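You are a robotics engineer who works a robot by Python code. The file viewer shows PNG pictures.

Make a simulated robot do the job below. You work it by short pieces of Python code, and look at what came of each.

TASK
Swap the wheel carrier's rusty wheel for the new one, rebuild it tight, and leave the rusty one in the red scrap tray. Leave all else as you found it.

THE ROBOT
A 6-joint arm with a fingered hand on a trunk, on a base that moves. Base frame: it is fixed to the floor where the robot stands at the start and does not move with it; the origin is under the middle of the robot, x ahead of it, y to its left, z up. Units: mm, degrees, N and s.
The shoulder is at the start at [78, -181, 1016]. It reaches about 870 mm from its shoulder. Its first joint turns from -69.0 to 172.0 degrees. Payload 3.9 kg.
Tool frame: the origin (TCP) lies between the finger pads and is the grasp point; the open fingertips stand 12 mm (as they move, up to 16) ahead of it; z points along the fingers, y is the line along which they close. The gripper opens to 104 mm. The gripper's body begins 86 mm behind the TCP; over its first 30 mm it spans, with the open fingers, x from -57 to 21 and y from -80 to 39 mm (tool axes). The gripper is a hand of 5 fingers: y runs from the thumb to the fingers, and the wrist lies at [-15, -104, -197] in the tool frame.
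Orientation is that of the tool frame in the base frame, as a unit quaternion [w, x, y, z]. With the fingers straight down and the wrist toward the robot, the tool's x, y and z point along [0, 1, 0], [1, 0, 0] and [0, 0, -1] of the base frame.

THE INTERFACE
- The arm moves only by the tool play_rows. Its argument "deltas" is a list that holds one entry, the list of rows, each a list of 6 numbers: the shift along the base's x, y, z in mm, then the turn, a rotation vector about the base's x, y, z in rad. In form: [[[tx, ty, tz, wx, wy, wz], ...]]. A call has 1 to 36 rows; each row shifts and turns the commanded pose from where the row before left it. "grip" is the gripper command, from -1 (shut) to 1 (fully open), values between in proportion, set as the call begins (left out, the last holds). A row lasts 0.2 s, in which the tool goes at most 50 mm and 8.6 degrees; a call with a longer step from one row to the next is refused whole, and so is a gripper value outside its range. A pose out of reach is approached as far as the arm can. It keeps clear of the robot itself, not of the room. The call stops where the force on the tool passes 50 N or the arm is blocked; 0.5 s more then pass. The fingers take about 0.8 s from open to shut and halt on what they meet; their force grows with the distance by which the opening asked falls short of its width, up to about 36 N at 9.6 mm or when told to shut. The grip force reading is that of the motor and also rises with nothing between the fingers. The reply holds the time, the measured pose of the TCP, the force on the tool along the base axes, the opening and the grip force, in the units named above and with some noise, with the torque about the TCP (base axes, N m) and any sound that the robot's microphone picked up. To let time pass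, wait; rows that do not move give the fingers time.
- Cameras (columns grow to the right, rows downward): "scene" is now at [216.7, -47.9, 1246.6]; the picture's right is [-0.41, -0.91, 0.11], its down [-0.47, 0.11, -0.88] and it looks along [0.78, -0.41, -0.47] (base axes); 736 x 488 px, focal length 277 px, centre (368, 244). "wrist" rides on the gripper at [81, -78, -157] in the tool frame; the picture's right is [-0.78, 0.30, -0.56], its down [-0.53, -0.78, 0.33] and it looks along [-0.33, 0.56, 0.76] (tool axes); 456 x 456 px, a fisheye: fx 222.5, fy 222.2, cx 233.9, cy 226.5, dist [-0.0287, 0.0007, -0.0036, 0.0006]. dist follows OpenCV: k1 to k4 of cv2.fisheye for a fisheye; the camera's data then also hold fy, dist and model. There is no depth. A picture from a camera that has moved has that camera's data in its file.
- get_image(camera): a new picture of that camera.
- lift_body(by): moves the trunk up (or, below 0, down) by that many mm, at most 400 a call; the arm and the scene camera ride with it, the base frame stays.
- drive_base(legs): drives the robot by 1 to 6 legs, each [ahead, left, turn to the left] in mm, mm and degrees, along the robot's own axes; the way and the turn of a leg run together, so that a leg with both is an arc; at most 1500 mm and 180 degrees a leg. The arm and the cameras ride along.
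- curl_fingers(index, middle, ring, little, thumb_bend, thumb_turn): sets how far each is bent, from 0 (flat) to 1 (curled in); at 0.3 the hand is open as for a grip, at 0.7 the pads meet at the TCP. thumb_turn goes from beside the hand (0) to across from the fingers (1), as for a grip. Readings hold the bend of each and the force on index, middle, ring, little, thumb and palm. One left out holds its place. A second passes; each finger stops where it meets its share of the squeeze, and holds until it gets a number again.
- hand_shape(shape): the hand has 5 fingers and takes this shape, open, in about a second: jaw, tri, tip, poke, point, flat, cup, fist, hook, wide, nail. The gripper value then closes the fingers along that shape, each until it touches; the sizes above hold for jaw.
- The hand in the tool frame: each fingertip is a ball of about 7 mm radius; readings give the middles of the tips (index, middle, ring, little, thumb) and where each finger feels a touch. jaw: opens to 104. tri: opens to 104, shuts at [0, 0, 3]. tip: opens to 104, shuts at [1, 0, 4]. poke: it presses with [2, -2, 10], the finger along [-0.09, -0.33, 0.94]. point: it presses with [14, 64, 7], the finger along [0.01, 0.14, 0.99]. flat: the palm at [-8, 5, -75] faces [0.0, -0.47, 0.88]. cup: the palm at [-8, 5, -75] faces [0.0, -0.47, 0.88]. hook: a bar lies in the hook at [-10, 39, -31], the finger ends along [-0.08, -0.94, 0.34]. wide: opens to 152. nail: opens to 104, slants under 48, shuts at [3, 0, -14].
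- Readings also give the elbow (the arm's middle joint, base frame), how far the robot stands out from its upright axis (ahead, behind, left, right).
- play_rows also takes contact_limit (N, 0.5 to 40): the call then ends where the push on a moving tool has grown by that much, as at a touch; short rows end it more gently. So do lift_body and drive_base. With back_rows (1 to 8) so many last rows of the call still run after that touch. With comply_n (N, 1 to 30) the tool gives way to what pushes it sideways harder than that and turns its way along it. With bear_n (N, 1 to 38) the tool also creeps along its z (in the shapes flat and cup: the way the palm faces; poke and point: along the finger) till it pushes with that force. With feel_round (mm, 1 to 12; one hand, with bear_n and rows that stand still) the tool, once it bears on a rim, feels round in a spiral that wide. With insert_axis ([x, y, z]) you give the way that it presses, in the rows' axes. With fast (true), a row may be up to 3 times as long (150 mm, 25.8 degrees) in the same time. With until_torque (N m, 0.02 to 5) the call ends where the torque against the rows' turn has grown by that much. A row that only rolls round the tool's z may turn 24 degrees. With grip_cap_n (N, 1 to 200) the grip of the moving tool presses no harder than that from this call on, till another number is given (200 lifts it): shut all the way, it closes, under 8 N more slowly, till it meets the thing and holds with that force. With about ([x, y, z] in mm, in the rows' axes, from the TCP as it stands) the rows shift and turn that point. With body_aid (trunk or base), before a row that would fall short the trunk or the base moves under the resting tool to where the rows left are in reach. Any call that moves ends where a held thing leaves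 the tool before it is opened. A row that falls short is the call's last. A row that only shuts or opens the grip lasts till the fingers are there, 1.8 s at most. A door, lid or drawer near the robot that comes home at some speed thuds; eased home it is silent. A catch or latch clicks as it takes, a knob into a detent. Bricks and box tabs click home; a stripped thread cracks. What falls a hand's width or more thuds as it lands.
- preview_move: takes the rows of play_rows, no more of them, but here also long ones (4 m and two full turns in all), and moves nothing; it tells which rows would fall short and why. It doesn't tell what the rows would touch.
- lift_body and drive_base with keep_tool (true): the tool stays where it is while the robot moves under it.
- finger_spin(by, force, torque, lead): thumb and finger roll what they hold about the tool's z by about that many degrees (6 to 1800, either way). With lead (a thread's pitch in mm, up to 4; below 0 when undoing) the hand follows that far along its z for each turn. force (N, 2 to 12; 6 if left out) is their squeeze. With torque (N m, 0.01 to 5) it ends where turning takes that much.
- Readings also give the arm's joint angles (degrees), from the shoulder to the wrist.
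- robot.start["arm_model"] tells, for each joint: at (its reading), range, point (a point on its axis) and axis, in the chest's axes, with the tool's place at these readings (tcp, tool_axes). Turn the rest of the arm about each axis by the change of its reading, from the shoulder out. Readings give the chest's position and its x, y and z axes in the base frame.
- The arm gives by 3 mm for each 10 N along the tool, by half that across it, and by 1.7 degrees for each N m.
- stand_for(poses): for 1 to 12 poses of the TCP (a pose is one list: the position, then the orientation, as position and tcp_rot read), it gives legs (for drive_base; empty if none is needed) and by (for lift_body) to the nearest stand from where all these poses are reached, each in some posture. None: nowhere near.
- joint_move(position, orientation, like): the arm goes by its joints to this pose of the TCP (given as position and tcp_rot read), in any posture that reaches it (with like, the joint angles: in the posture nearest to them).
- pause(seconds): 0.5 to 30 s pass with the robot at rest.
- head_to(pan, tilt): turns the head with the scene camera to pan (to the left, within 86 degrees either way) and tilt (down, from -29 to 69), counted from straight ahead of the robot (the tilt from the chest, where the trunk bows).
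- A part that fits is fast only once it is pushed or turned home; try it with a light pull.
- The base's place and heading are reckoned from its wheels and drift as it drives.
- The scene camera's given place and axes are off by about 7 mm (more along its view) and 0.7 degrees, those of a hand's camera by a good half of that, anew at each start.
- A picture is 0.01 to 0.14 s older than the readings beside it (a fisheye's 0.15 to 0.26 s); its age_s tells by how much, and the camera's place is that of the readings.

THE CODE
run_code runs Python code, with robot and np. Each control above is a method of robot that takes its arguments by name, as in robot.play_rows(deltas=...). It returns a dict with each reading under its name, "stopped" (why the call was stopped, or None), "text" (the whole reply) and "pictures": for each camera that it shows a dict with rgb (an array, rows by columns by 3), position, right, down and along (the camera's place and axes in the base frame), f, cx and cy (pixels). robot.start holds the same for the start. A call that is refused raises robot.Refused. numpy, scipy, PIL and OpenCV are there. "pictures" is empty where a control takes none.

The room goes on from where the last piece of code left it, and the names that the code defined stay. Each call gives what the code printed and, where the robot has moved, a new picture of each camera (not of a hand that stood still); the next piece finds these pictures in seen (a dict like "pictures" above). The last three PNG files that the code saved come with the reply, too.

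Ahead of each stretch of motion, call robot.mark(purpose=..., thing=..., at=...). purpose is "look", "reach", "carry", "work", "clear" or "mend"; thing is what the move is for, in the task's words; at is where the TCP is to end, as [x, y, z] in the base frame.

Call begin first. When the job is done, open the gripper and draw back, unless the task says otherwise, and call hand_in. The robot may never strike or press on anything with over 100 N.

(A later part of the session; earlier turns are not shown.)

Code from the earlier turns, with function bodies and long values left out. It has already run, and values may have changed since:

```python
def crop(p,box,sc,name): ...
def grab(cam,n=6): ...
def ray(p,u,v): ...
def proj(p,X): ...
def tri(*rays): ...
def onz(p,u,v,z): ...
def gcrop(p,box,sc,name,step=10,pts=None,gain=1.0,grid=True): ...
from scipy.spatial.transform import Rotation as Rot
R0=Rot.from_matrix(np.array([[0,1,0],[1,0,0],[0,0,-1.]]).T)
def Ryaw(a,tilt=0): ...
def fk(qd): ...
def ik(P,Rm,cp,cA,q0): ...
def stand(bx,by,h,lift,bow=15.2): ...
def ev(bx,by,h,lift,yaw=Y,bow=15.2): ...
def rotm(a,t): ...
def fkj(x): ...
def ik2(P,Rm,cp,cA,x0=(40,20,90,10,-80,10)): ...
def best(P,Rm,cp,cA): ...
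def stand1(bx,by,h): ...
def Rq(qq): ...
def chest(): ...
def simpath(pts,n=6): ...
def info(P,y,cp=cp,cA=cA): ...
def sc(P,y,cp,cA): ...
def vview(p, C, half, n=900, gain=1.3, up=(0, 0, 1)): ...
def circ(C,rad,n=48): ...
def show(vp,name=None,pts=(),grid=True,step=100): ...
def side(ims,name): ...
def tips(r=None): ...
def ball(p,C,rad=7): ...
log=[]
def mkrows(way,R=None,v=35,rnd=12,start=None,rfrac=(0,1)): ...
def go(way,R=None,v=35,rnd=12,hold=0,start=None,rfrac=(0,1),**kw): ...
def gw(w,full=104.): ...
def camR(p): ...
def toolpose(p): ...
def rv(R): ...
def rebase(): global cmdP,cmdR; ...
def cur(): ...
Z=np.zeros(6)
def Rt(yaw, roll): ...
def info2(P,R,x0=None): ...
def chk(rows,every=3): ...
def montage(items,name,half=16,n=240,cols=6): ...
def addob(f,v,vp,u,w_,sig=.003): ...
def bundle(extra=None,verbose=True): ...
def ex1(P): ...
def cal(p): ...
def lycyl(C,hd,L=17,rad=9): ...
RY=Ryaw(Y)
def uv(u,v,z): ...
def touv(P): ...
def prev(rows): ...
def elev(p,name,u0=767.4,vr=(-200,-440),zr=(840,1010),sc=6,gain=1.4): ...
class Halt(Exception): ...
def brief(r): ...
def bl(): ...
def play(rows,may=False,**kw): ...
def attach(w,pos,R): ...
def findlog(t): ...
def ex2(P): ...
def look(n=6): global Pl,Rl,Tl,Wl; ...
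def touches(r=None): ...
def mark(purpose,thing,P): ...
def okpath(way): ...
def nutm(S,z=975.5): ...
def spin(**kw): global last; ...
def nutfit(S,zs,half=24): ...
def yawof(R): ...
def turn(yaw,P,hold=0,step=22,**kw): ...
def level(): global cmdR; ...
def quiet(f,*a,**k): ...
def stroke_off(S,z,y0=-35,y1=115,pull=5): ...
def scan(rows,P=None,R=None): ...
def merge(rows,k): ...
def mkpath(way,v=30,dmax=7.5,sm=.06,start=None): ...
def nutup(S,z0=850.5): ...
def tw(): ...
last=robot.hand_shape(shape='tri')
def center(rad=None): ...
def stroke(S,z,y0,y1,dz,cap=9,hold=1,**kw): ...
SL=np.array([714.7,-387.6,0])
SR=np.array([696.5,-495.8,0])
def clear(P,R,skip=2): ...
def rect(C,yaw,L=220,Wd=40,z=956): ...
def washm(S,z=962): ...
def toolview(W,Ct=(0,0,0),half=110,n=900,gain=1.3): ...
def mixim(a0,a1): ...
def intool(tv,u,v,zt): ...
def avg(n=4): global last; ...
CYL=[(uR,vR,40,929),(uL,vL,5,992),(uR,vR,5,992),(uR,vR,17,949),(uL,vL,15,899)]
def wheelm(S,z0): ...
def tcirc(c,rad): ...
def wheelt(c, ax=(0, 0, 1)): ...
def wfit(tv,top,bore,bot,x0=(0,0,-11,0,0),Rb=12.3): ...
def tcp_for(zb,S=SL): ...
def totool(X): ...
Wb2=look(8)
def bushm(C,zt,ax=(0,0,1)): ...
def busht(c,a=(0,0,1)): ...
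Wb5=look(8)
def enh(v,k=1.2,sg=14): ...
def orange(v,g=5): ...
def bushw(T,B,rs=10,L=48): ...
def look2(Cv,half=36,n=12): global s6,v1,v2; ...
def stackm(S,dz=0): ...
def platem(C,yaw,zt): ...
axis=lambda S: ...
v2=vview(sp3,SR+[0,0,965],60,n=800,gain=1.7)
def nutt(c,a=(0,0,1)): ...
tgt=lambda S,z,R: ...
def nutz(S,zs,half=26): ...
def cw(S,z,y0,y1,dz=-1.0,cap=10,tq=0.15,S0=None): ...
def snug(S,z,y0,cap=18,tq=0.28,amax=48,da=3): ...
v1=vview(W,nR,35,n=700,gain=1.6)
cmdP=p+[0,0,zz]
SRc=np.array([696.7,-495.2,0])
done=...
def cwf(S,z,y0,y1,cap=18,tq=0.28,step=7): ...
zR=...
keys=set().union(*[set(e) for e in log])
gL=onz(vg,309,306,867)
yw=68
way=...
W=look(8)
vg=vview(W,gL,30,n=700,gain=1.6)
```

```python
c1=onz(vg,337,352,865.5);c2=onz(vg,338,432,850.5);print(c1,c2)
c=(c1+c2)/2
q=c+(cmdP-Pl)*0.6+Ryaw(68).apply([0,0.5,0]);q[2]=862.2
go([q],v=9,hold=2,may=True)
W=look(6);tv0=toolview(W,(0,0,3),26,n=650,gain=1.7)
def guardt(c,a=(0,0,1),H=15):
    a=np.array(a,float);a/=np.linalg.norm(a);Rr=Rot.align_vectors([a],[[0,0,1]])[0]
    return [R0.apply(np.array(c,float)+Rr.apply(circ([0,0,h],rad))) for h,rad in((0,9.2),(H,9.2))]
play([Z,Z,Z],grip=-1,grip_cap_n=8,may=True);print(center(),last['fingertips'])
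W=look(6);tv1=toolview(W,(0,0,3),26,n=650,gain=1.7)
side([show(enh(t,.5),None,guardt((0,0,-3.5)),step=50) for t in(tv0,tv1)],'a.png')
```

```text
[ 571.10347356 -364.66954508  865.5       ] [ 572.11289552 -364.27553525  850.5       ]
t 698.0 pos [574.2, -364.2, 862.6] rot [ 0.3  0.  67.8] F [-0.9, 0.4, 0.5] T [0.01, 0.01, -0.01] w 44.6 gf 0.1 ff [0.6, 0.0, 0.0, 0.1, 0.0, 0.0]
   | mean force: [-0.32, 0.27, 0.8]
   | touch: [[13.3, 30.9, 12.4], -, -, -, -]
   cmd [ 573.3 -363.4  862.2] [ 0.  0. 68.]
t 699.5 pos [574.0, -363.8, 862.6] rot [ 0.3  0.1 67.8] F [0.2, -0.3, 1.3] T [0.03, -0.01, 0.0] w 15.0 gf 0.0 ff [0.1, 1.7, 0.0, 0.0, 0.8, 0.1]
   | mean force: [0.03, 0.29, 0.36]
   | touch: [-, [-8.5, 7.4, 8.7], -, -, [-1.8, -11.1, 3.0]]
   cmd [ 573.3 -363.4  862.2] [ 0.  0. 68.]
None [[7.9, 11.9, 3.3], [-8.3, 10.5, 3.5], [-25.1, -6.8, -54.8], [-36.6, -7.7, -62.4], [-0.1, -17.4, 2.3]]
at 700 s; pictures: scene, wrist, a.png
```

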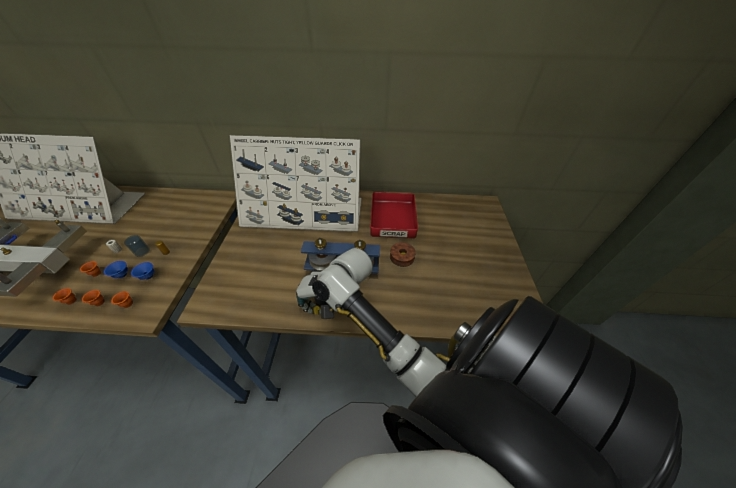

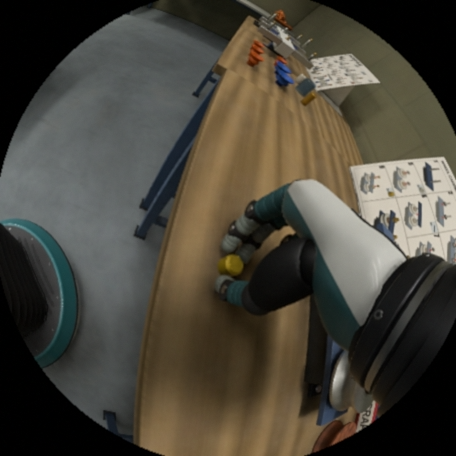

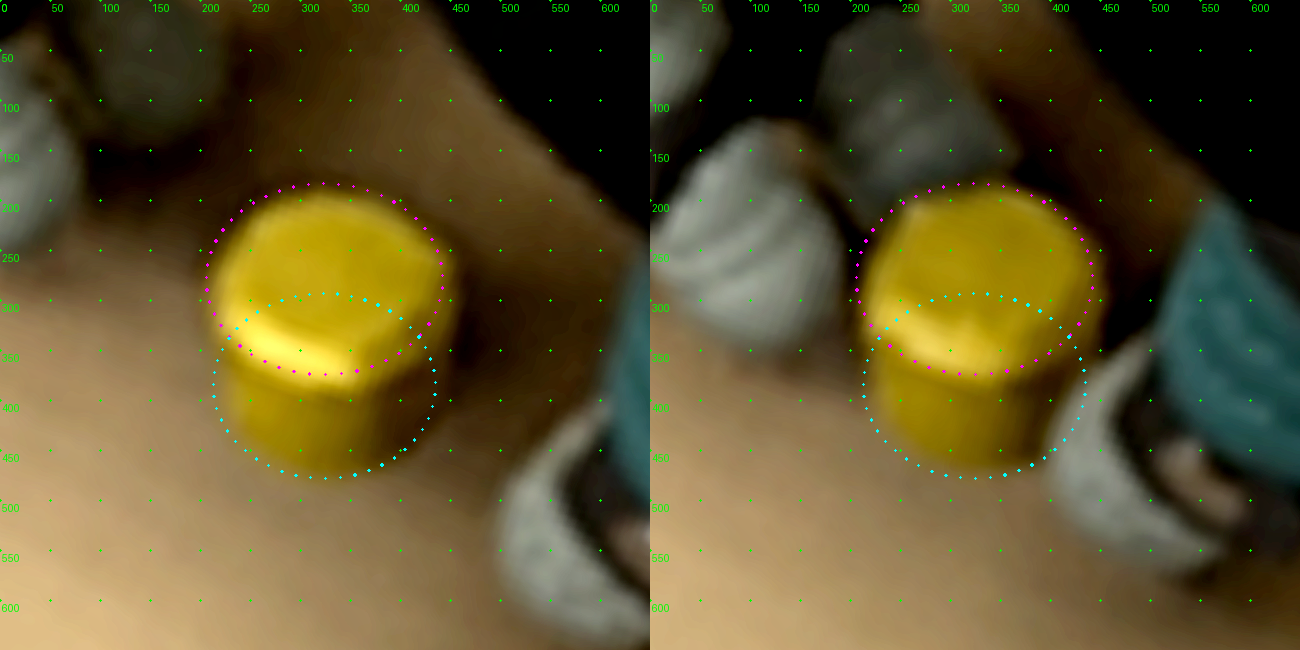

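```python
play([np.r_[0,0,0.4,0,0,0]]*2+[Z]*4,may=True);print(center(),last['fingertips'])
if last['grasp_force']>5 and sum(f>0.8 for f in last['finger forces'])>=3:
    mark('carry','left guard',SL+[0,0,991])
    go([cmdP+[0,0,20]],v=8,hold=2,may=True);print(center(),last['fingertips'])
W=look(8);tv1=toolview(W,(0,0,3),26,n=650,gain=1.7)
side([show(enh(t,.5),None,guardt((0,-0.7,-3)),step=50) for t in(tv1,)],'a.png')
```

```text
t 701.0 pos [572.6, -363.9, 863.7] rot [ 0.3  0.1 67.8] F [-0.8, -0.2, 0.0] T [0.03, -0.01, 0.0] w 9.2 gf 6.0 ff [2.6, 2.5, 0.0, 0.0, 5.4, 0.0]
   | mean force: [-0.16, -0.24, -0.12]
   | touch: [[4.7, 1.9, 4.0], [-5.3, 4.2, 2.7], -, -, [-0.4, -10.8, 2.9]]
   cmd [ 573.3 -363.4  863. ] [ 0.  0. 68.]
(array([-1.7, -2.9]), 8.0, array([ 573. , -367.2,  860.5])) [[8.5, 7.0, 5.0], [-9.2, 7.7, 4.0], [-24.8, -7.6, -62.0], [-36.3, -7.3, -67.7], [0.0, -16.8, 3.1]]
t 702.3 pos [572.7, -364.7, 882.2] rot [ 0.3  0.1 67.8] F [0.6, -0.1, 0.1] T [0.0, 0.0, -0.01] w 9.2 gf 5.8 ff [2.8, 2.9, 0.0, 0.1, 5.5, 0.0]
   | mean force: [0.48, 0.17, 0.23]
   | touch: [[4.6, 2.5, 4.1], [-5.4, 3.7, 3.2], -, -, [-0.2, -10.9, 2.9]]
   cmd [ 573.3 -363.4  883. ] [ 0.  0. 68.]
(array([-1.1, -3. ]), 7.9, array([ 572.6, -367.9,  878.8])) [[8.5, 7.0, 5.0], [-9.4, 7.8, 3.8], [-24.5, -4.7, -64.5], [-37.7, -6.6, -70.0], [0.0, -16.8, 3.1]]
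at 702 s; pictures: scene, wrist, a.png
```

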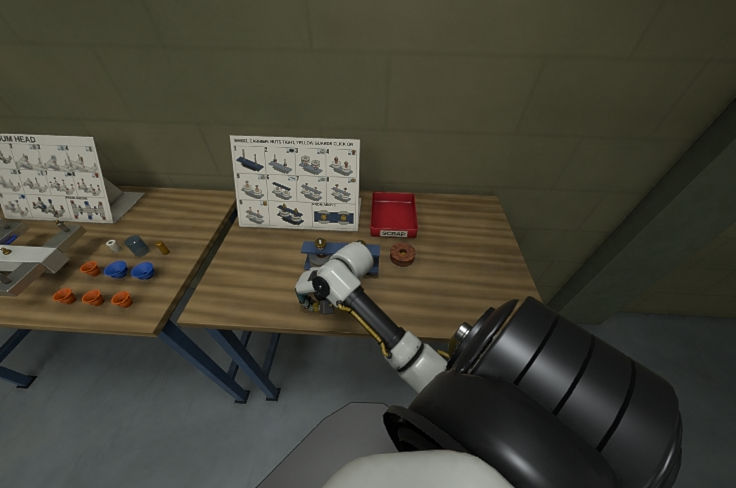

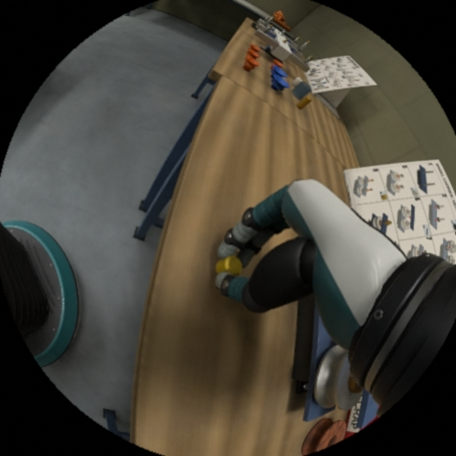

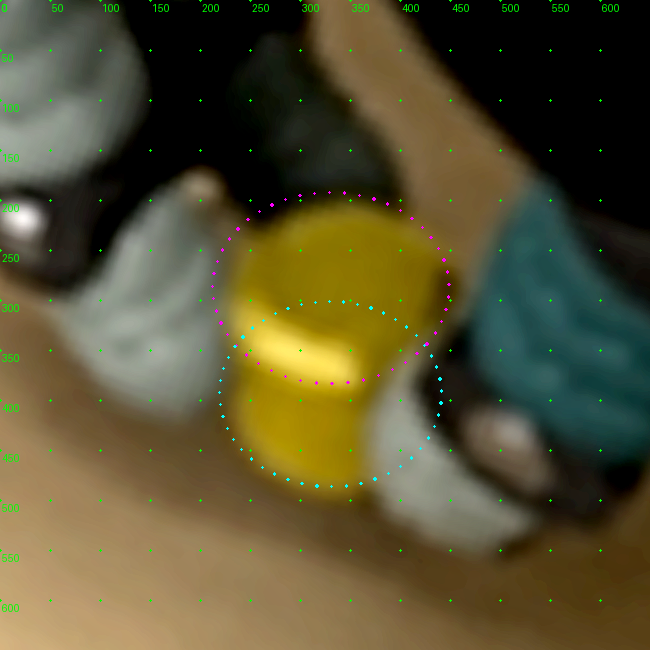

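```python
Rg=Ryaw(110);cn=np.array([-0.2,-2.3,0])
way=[(uv(640,-266,945),Ryaw(76)),(uv(700,-266,1005),Ryaw(94)),(uv(752,-264,1019),Ryaw(106)),(tgt(SL,1015,Rg),Rg),(tgt(SL,1007,Rg),Rg)]
rows=mkpath(way,v=28);print(scan(rows));chk(rows,0)
play(rows+[Z]*3)
look2(SL+[0,0,995],28)
Cn=Pl+Rl.apply(cn+[0,0,-2.5])
mm=[circ(Cn,9.2),circ(Cn-[0,0,15],8.5),axis(SL),circ(SL+[0,0,975.5],16)]
side([show(enh(v1,.5),None,mm,step=50),show(enh(v2,.6),None,mm,step=50)],'a.png');print(center(),v1['right'],v2['right'])
```

```text
[50. 38.]
rows 11 margin 10 sv 86 end [  39.   29.   76.   63. -105.  -66.]
t 705.8 pos [712.9, -384.7, 1006.0] rot [-1.0e-01 -3.0e-01  1.1e+02] F [0.0, -0.9, -0.8] T [-0.01, -0.03, -0.01] w 9.0 gf 6.4 ff [3.6, 4.5, 0.0, 0.0, 5.8, 0.1]
   | mean force: [0.02, -0.03, 0.25]
   | touch: [[4.7, 2.7, 3.9], [-3.9, 3.8, 3.2], -, -, [-0.2, -12.4, 2.8]]
   cmd [ 713.7 -385.5 1007. ] [ -0.   0. 110.]
(array([-0.5, -4. ]), 8.5, array([ 714.8, -388.2, 1002.7])) [ 0.88996399 -0.4560308   0.        ] [ 0.130244   -0.99148197  0.        ]
at 706 s; pictures: scene, wrist, a.png
```

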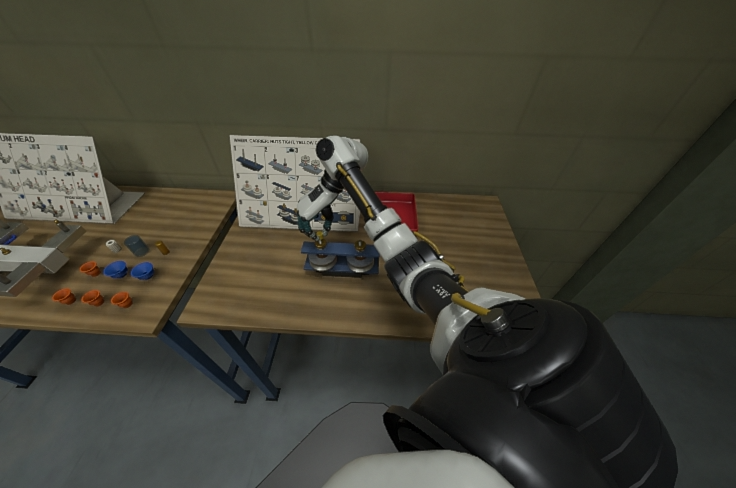

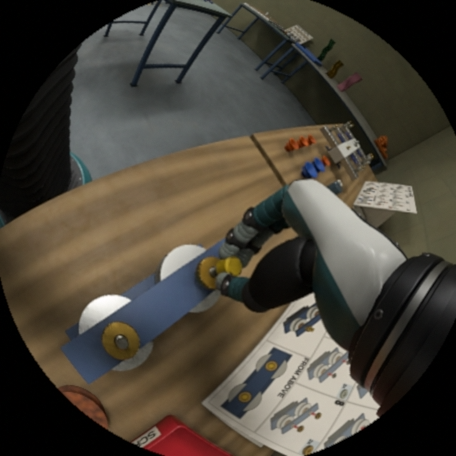

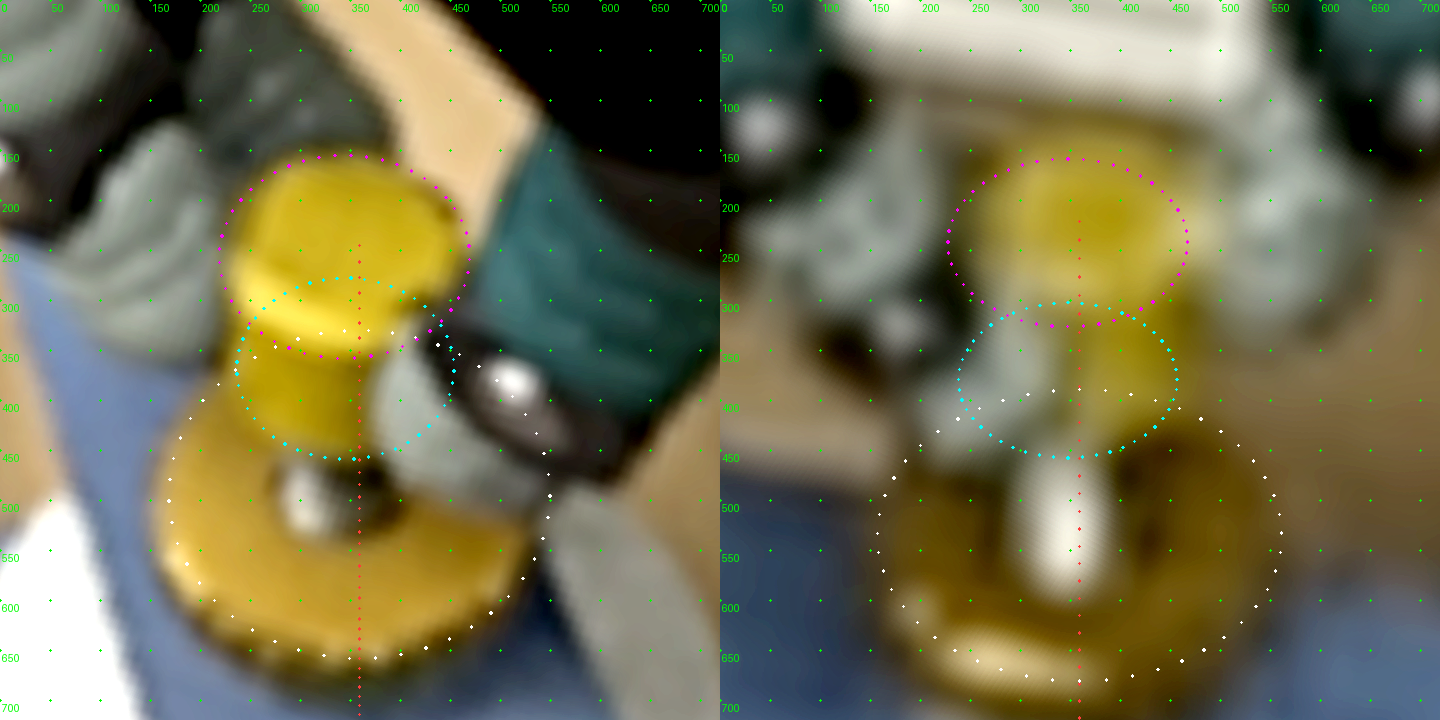

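```python
mark('work','left guard',SL+[0,0,991])
p=cmdP+[0.4,0.9,0];p[2]=0
r=go([p+[0,0,1005],p+[0,0,1000],p+[0,0,989.5]],v=2,rnd=1,contact_limit=4,hold=1,may=True,grip_cap_n=10)
print(r['stopped'],r.get('heard'));zz=cmdP[2];cmdP=p+[0,0,zz];cmdR=Rg
look2(SL+[0,0,988],28)
Cn=Pl+Rl.apply(cn+[0,0,-2.5])
mm=[circ(Cn,9.2),circ(Cn-[0,0,15],8.5),axis(SL),circ(SL+[0,0,975.5],16)]
side([show(enh(v1,.5),None,mm,step=50),show(enh(v2,.6),None,mm,step=50)],'a.png');print(center())
```

```text
t 709.3 pos [713.5, -386.4, 991.2] rot [-1.0e-01 -3.0e-01  1.1e+02] F [0.3, -0.5, 1.4] T [-0.01, 0.01, 0.02] w 9.0 gf 10.1 ff [4.2, 4.8, 0.0, 0.1, 8.5, 0.0]
   | touch: [[5.1, 2.6, 4.0], [-5.3, 3.9, 3.3], -, -, [-1.1, -11.1, 2.6]]
   cmd [ 714.1 -384.6  989.5] [ -0.   0. 110.]
None None
(array([-0.9, -2.9]), 8.2, array([ 715.3, -388.9,  987.9]))
at 709 s; pictures: scene, wrist, a.png
```

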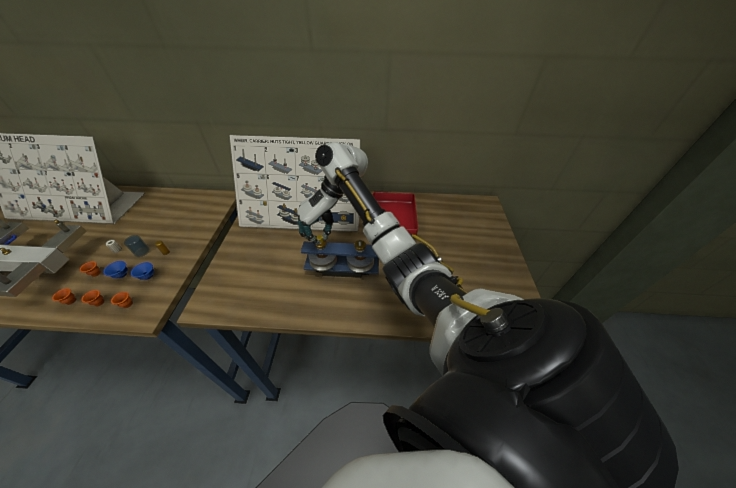

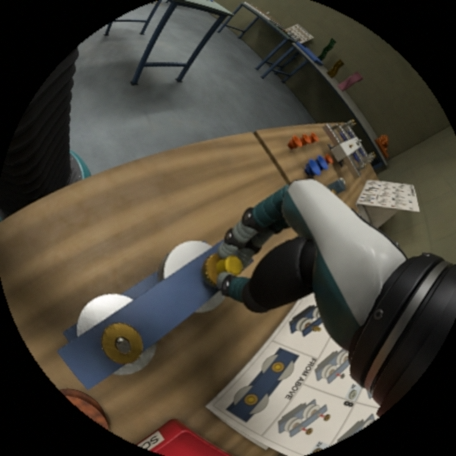

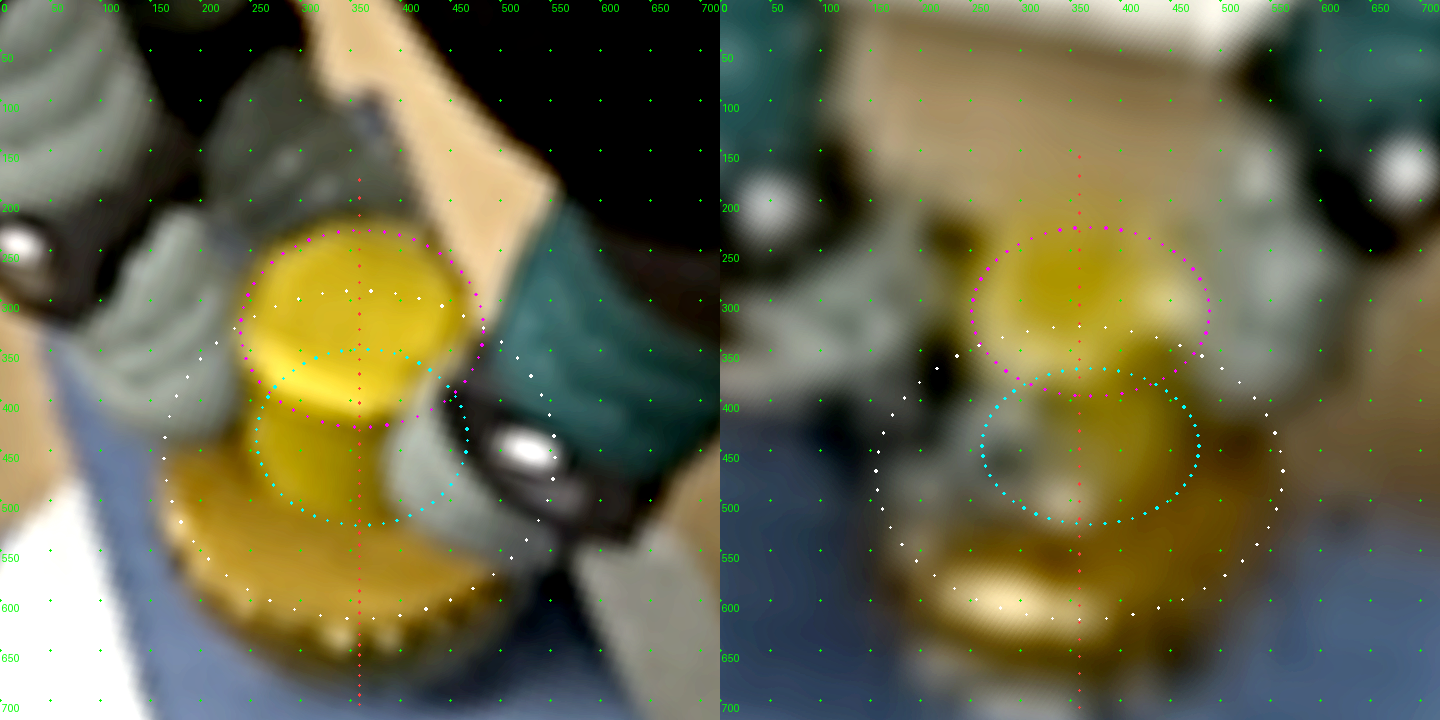

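```python
for i in range(4):
    r=play([np.r_[0,0,-0.5,0,0,0]]*2+[Z],may=True)
    print(r.get('heard'))
    if r.get('heard') or r['contact_force'][2]>7.5:break
look2(SL+[0,0,988],28)
Cn=Pl+Rl.apply(cn+[0,0,-2.5])
mm=[circ(Cn,9.2),circ(Cn-[0,0,15],8.5),axis(SL),circ(SL+[0,0,975.5],16)]
side([show(enh(v1,.5),None,mm,step=50),show(enh(v2,.6),None,mm,step=50)],'a.png');print(center())
```

```text
t 710.0 pos [712.8, -384.2, 989.7] rot [-1.0e-01 -3.0e-01  1.1e+02] F [-1.0, 0.5, 3.4] T [0.03, 0.01, -0.01] w 9.1 gf 9.7 ff [5.2, 6.0, 0.0, 0.0, 8.7, 0.1]
   | touch: [[4.8, 3.4, 4.0], [-5.4, 4.1, 5.1], -, -, [0.0, -11.5, 3.2]]
   | heard: snap
   cmd [ 714.1 -384.6  988.5] [  0.   0. 110.]
snap
(array([-0.8, -3. ]), 8.5, array([ 714.6, -386.8,  985.6]))
at 710 s; pictures: scene, wrist, a.png
```

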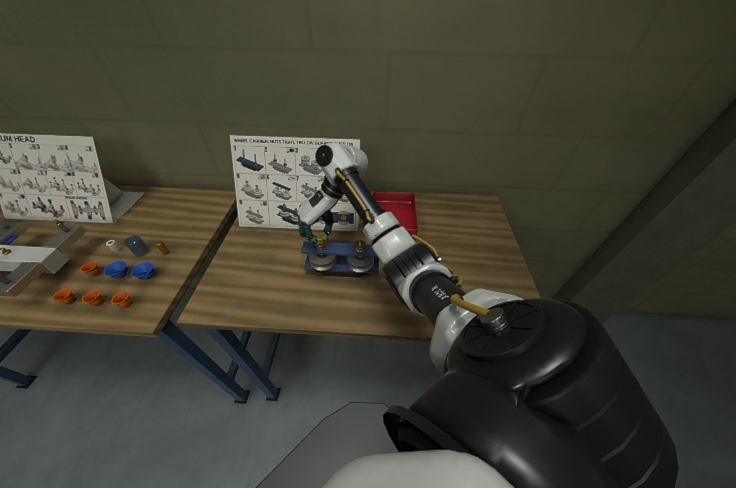

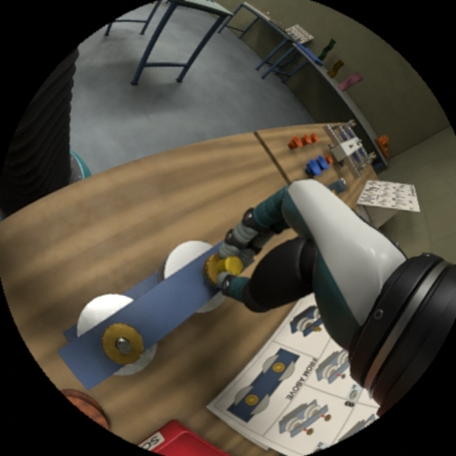

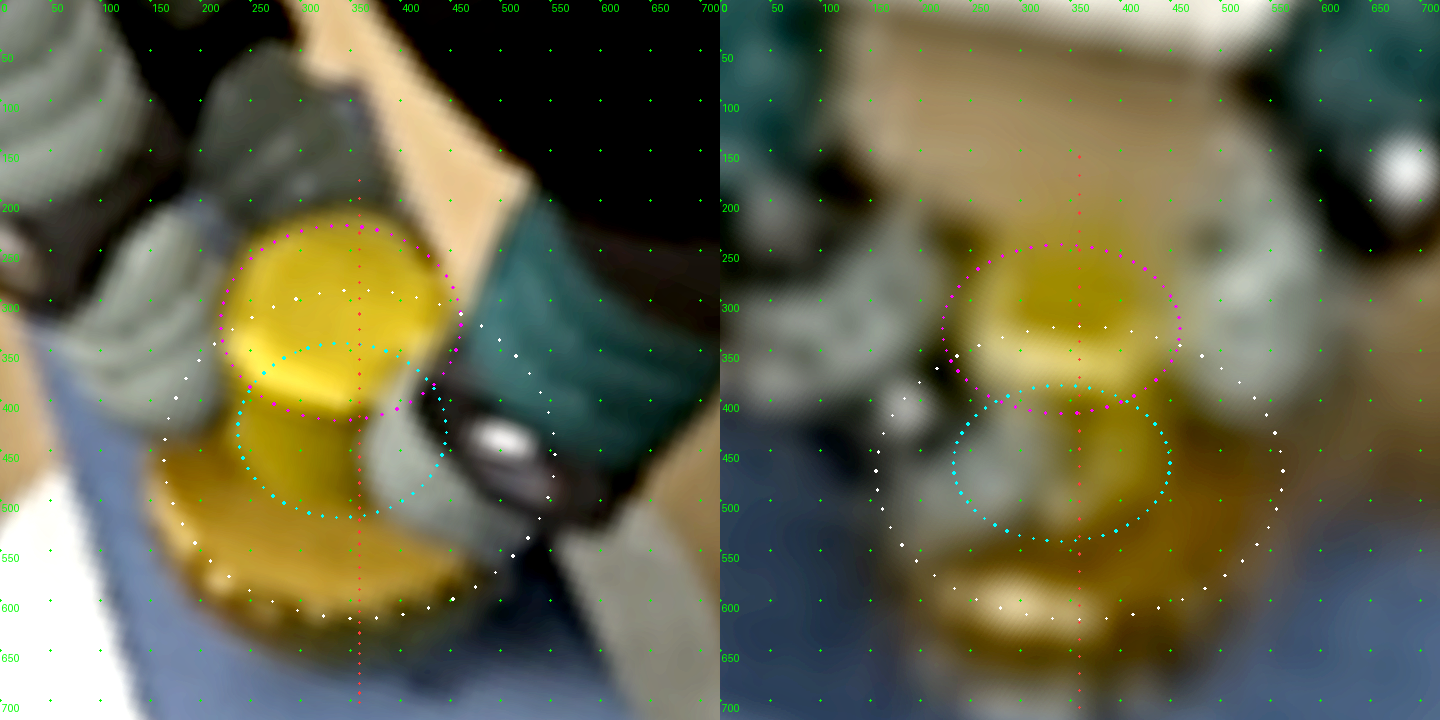

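```python
def lightpull(first=1.6,step=0.5,n=5,lim=-1.0):
    for i in range(n):
        r=play([np.r_[0,0,first if i==0 else step,0,0,0]]+[Z]*3,may=True)
        if r.get('heard') or r['stopped'] or r['mean force'][2]<lim:break
    return r
r=lightpull()
```

```text
t 711.0 pos [713.2, -384.1, 990.2] rot [-1.0e-01 -3.0e-01  1.1e+02] F [-0.7, 1.2, 0.5] T [0.0, -0.02, 0.01] w 8.8 gf 6.9 ff [4.3, 4.9, 0.0, 0.0, 6.4, 0.0]
   | mean force: [-1.17, 0.18, 1.0]
   | touch: [[5.5, 2.8, 4.0], [-5.1, 4.2, 5.7], -, -, [-0.7, -10.8, 3.1]]
   cmd [ 714.1 -384.6  990.1] [  0.   0. 110.]
t 712.3 pos [714.2, -385.5, 989.0] rot [-1.0e-01 -3.0e-01  1.1e+02] F [-0.9, 2.1, -0.2] T [0.04, 0.03, 0.01] w 9.6 gf 8.9 ff [5.0, 5.8, 0.0, 0.0, 7.9, 0.0]
   | mean force: [0.33, 1.86, 0.23]
   | touch: [[4.8, 4.2, 4.3], [-6.4, 5.3, 4.4], -, -, [0.2, -10.8, 3.4]]
   cmd [ 714.1 -384.6  990.6] [  0.   0. 110.]
t 713.2 pos [714.4, -385.4, 989.2] rot [-1.0e-01 -3.0e-01  1.1e+02] F [0.2, 0.9, 0.8] T [0.0, 0.0, 0.0] w 8.9 gf 6.8 ff [3.7, 4.7, 0.0, 0.0, 6.1, 0.0]
   | mean force: [0.02, 1.69, -0.08]
   | touch: [[5.3, 2.5, 3.7], [-5.7, 4.5, 3.9], -, -, [0.3, -11.5, 3.7]]
   cmd [ 714.1 -384.6  991.1] [  0.   0. 110.]
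t 714.5 pos [713.9, -385.4, 990.8] rot [-1.0e-01 -3.0e-01  1.1e+02] F [0.0, 1.8, -0.9] T [0.04, -0.03, -0.02] w 8.1 gf 9.3 ff [6.1, 7.6, 0.0, 0.0, 7.7, 0.1]
   | mean force: [-0.72, 1.43, -1.56]
   | touch: [[6.5, 4.3, 3.3], [-5.1, 4.8, 6.3], -, -, [0.2, -10.8, 3.8]]
   cmd [ 714.1 -384.6  991.6] [  0.   0. 110.]
at 714 s; pictures: scene, wrist
```

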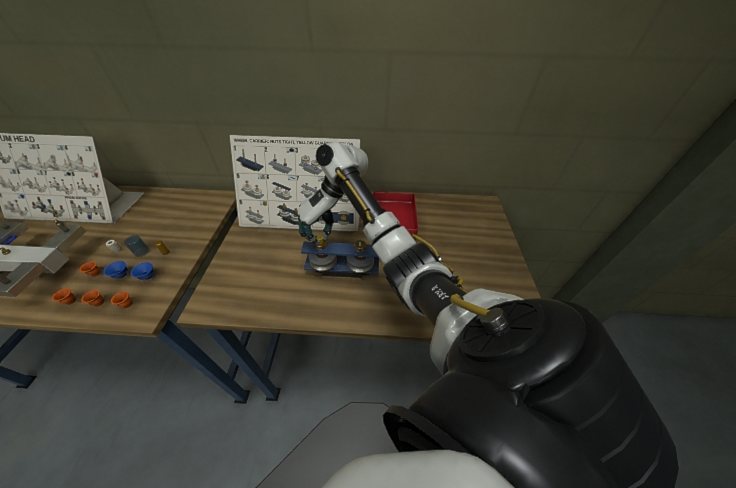

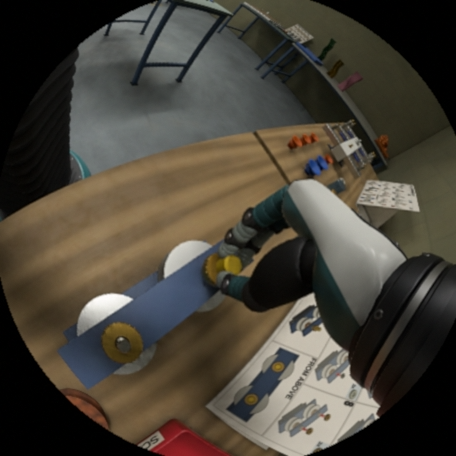

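```python
Wsnap=Wl;F,T=avg(2);Wp=look(12)
t0=toolview(Wsnap,(0,-2,6),26,n=650,gain=1.7);t1=toolview(Wp,(0,-2,6),26,n=650,gain=1.7)
side([show(enh(t0,.5),step=50),show(enh(t1,.5),step=50),mixim(t0,t1)],'a.png')
```

```text
F [ 0.24  1.78 -1.66] T [ 0.055 -0.03  -0.025] P [ 714.  -385.4  991. ]
at 715 s; pictures: scene, wrist, a.png
```

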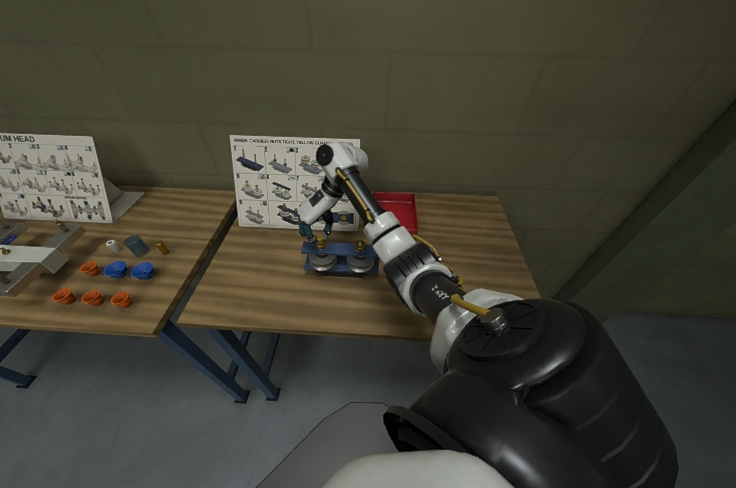

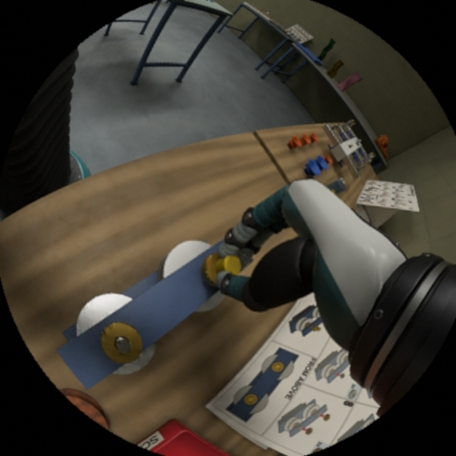

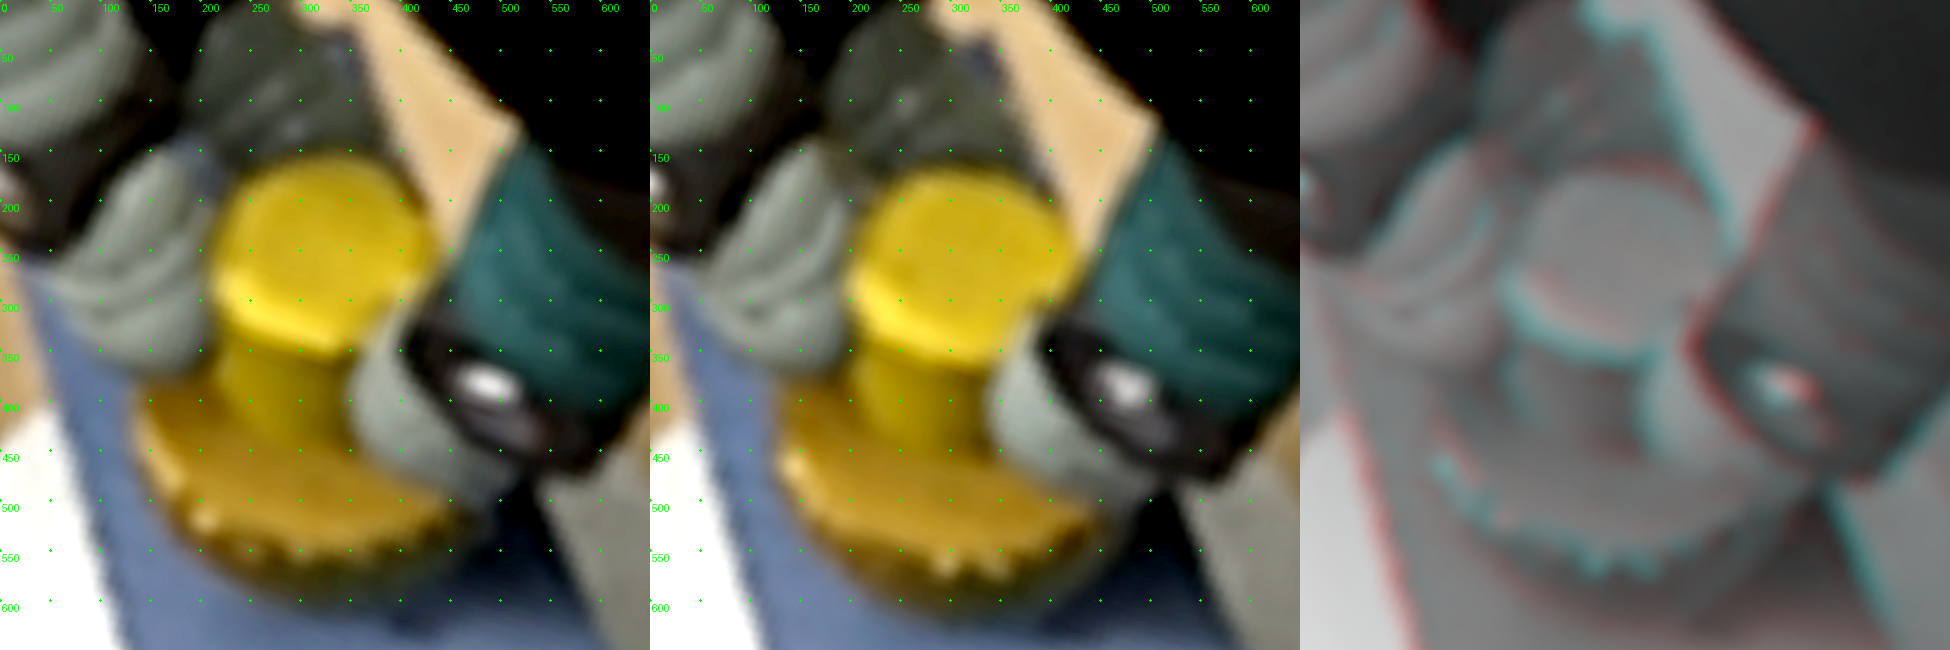

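```python
CYL[:]=[(768.8,-374.0,40,929),(768.9,-264.3,40,929),(768.9,-264.3,10,997),(768.8,-374.0,5,992),(768.9,-264.3,16,977),(768.8,-374.0,16,977)]
RW=np.array([742.,-636,0])
way=[(cmdP+[0,0,26],Ryaw(104)),(uv(805,-305,1024),Ryaw(50)),(uv(830,-385,1018),Ryaw(0)),(uv(838,-465,985),RY),(RW+[0,0,935],RY),(RW+[0,0,905],RY)]
rows=mkpath(way,v=32);print(prev(rows)[:60],scan(rows[3:],cmdP+np.sum([d[:3] for d in rows[:3]],0),Rot.from_rotvec(np.sum([d[3:] for d in rows[:3]],0))*cmdR));chk(rows,2)
s=cal(grab('scene',10))
def trayr(z,u0=925,u1=1085,v0=-395,v1=-560):
    t=np.linspace(0,1,30)[:,None];c=[uv(u0,v0,z),uv(u0,v1,z),uv(u1,v1,z),uv(u1,v0,z)]
    return np.vstack([c[i]+t*(c[(i+1)%4]-c[i]) for i in range(4)])
side([show(vview(p,uv(985,-475,870),150,n=800,gain=1.4),None,[trayr(893),trayr(851)]) for p in(Wb2,Wb5)],'a.png')
```

```text
every row is in reach
fingertips at the last pose, as now be [66. 39.]
[ 714. -385.  998.] [  38.   29.   76.   62. -103.  -65.] 12 87
[ 719. -392. 1019.] [ 34.  33.  85.  63. -98. -50.] 17 95
[ 727. -405. 1020.] [ 28.  36.  91.  60. -90. -36.] 25 97
[ 735. -419. 1022.] [ 24.  38.  96.  54. -84. -21.] 31 96
[ 742. -433. 1023.] [ 21.  38. 100.  46. -81.  -6.] 34 94
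[ 746. -454. 1022.] [ 17.  39. 103.  37. -80.   9.] 35 90
[ 750. -479. 1021.] [ 14.  40. 105.  28. -81.  23.] 34 86
[ 753. -503. 1019.] [ 13.  39. 105.  20. -84.  36.] 31 84
[ 753. -541. 1008.] [  8.  43. 105.  17. -84.  48.] 31 77
[ 749. -595.  981.] [ -3.  53. 105.  22. -76.  61.] 39 59
[ 743. -631.  934.] [-12.  56. 100.  21. -65.  65.] 44 61
[ 742. -636.  905.] [-11.  51.  96.  18. -63.  62.] 48 76
rows 23 margin 12 sv 56 end [-11.  51.  96.  18. -63.  62.]
at 715 s; pictures: scene, wrist, a.png
```

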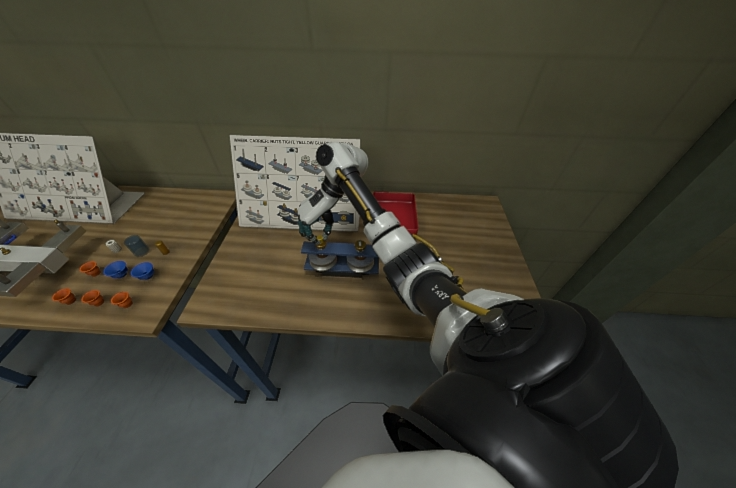

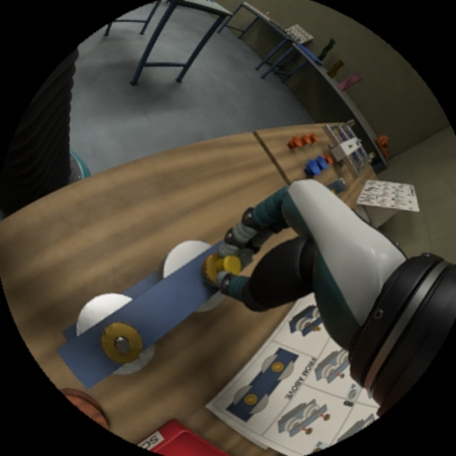

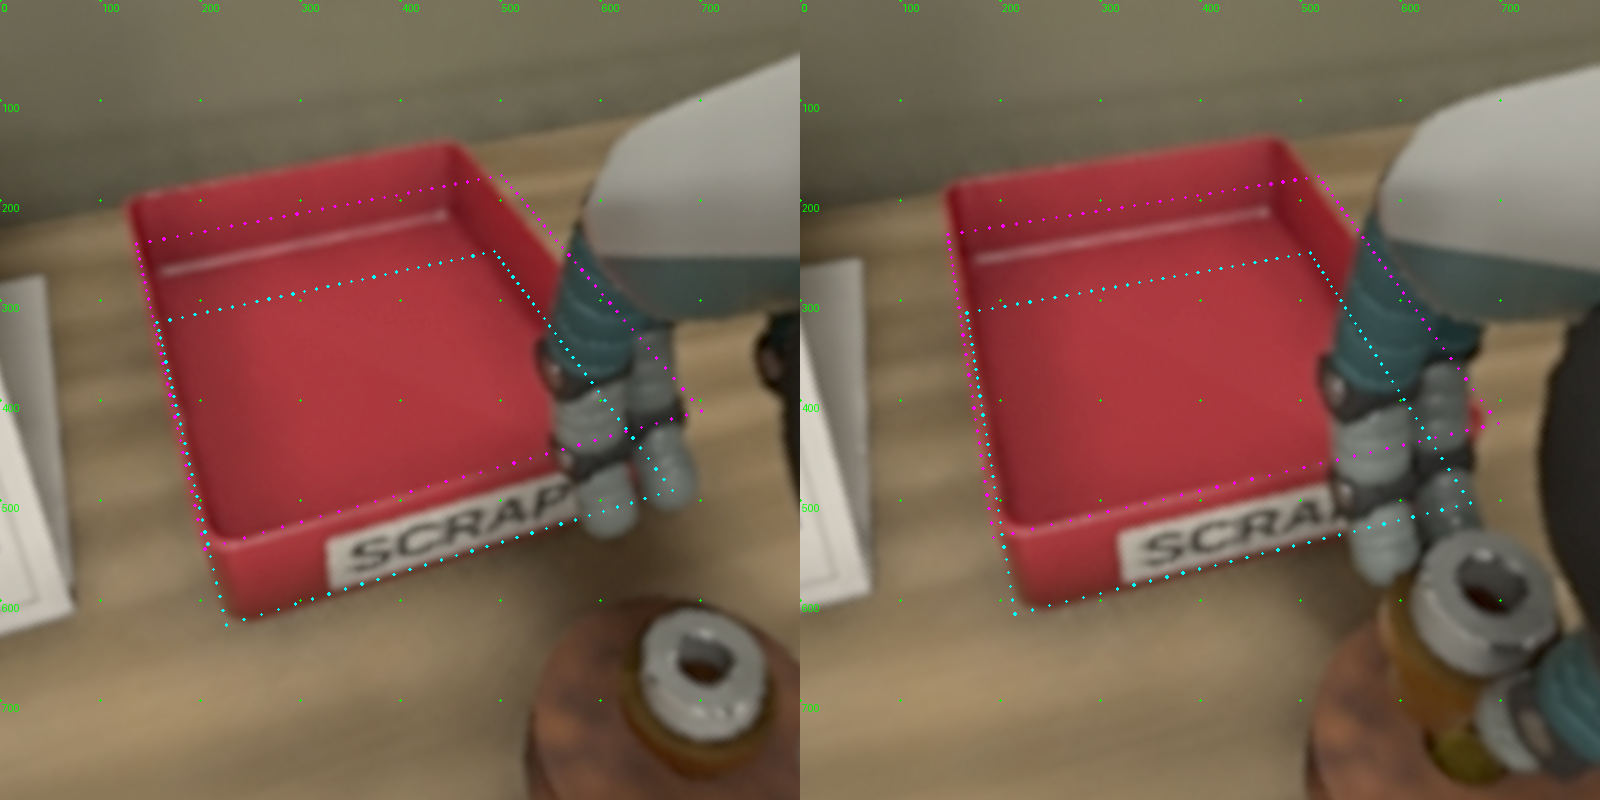

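```python
mark('clear','left guard',cmdP+[0,0,26])
play([Z],grip=gw(40),may=True)
mark('reach','rusty wheel',RW+[0,0,869])
rows=mkpath(way,v=32)
play(rows+[Z]*3,grip=gw(100))
W=look(8);v1=vview(W,RW+[0,0,880],55,n=900,gain=1.6)
show(enh(v1,.4),'a.png',wheelm(RW,850.5)+[circ(np.array([740.4,-636.8,866]),9.2)],step=50)
for e in log:
    if 375<e['time']<421: print(e['time'],e['cmdP'].round(1),e['position'],e['contact_force'],e['grip_width'],e['grasp_force'],e.get('touch'))
```

```text
t 716.9 pos [715.9, -385.1, 991.0] rot [-1.0e-01 -3.0e-01  1.1e+02] F [-0.2, -0.6, 0.1] T [0.04, -0.03, -0.02] w 39.8 gf 0.0 ff [0.0, 0.0, 0.0, 0.0, 0.1, 0.0]
   | mean force: [-0.08, 0.61, -0.6]
   cmd [ 714.1 -384.6  991.6] [  0.   0. 110.]
t 723.0 pos [743.0, -634.9, 905.6] rot [-0.3  0.3 -9.7] F [-0.2, 0.2, -0.1] T [0.01, -0.04, -0.01] w 96.0 gf 0.0 ff [0.0, 0.0, 0.0, 0.0, 0.0, 0.0]
   | mean force: [0.37, 0.02, -0.06]
   cmd [ 742. -636.  905.] [ 0.   0.  -9.5]
377.4 [ 713.7 -387.4  919. ] [714.8, -387.6, 918.7] [0.1, -0.4, -0.2] 95.7 0.0 None
379.6 [ 713.7 -387.4  919. ] [713.9, -389.0, 916.8] [-1.7, 0.1, -0.7] 63.9 28.2 [[8.6, 39.5, -5.5], [-7.9, 33.9, 3.4], None, None, [1.4, -38.5, -7.1]]
381.4 [ 713.7 -387.4  929. ] [715.2, -388.2, 927.6] [0.4, -0.6, -9.6] 62.6 27.8 [[7.7, 39.7, -6.4], [-7.6, 34.6, 2.7], None, None, [1.0, -39.4, -5.6]]
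385.6 [ 713.7 -387.4 1024. ] [713.7, -389.4, 1023.8] [0.1, 0.2, -7.7] 60.5 27.8 [[8.0, 39.2, -6.3], [-7.9, 34.9, 4.4], None, None, [0.2, -39.2, -7.5]]
390.7 [ 740.4 -636.8  945. ] [741.0, -635.4, 943.0] [-0.7, 1.6, -10.7] 59.8 28.0 [[7.8, 38.6, -6.4], [-6.6, 33.8, 4.7], None, None, [0.1, -38.5, -7.2]]
392.2 [ 740.  -637.2  894. ] [740.3, -638.6, 893.6] [-0.6, -0.4, -9.4] 59.8 27.8 [[7.5, 38.5, -6.5], [-6.6, 34.8, 5.6], None, None, [1.8, -38.3, -7.0]]
394.2 [ 741.5 -638.1  883.9] [741.5, -638.1, 883.9] [-0.4, -0.8, -7.7] 59.8 28.1 [[7.4, 39.4, -6.3], [-6.8, 33.9, 4.8], None, None, [0.5, -38.6, -6.7]]
395.3 [ 741.5 -638.1  880.9] [739.8, -637.6, 880.5] [0.1, -0.5, -8.9] 59.8 27.6 [[7.9, 39.4, -6.4], [-7.4, 33.7, 5.2], None, None, [-0.2, -38.7, -7.4]]
399.6 [ 740.1 -637.9  869. ] [740.1, -637.9, 869.0] [0.8, 0.9, -6.0] 59.6 28.1 [[9.8, 39.3, -6.0], [-6.5, 34.2, 6.8], None, None, [0.7, -39.6, -6.2]]
400.6 [ 740.1 -637.9  867. ] [740.2, -637.7, 868.7] [-0.4, 2.1, -2.8] 59.6 28.1 [[9.3, 39.2, -5.7], [-6.8, 35.1, 8.1], None, None, [0.9, -38.8, -6.2]]
407.4 [ 740.1 -637.9  867. ] [741.2, -638.2, 869.8] [-0.4, -0.1, 0.6] 99.0 0.2 None
409.3 [ 740.1 -637.9  937. ] [740.4, -638.1, 937.7] [-0.2, 0.1, 0.0] 99.0 0.1 None
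414.0 [ 628.5 -146.3  915. ] [630.4, -147.2, 914.6] [0.4, -0.5, 0.3] 99.0 0.1 None
416.3 [ 628.7 -150.3  870. ] [631.2, -148.4, 867.9] [-0.8, -0.7, -0.1] 99.0 0.1 None
419.3 [ 628.7 -150.3  870. ] [630.8, -148.5, 868.0] [0.0, 1.1, -0.2] 72.0 27.9 [[8.0, 36.2, -4.7], [-6.5, 33.7, 8.1], None, None, [-0.2, -40.9, -8.0]]
at 723 s; pictures: scene, wrist, a.png
```

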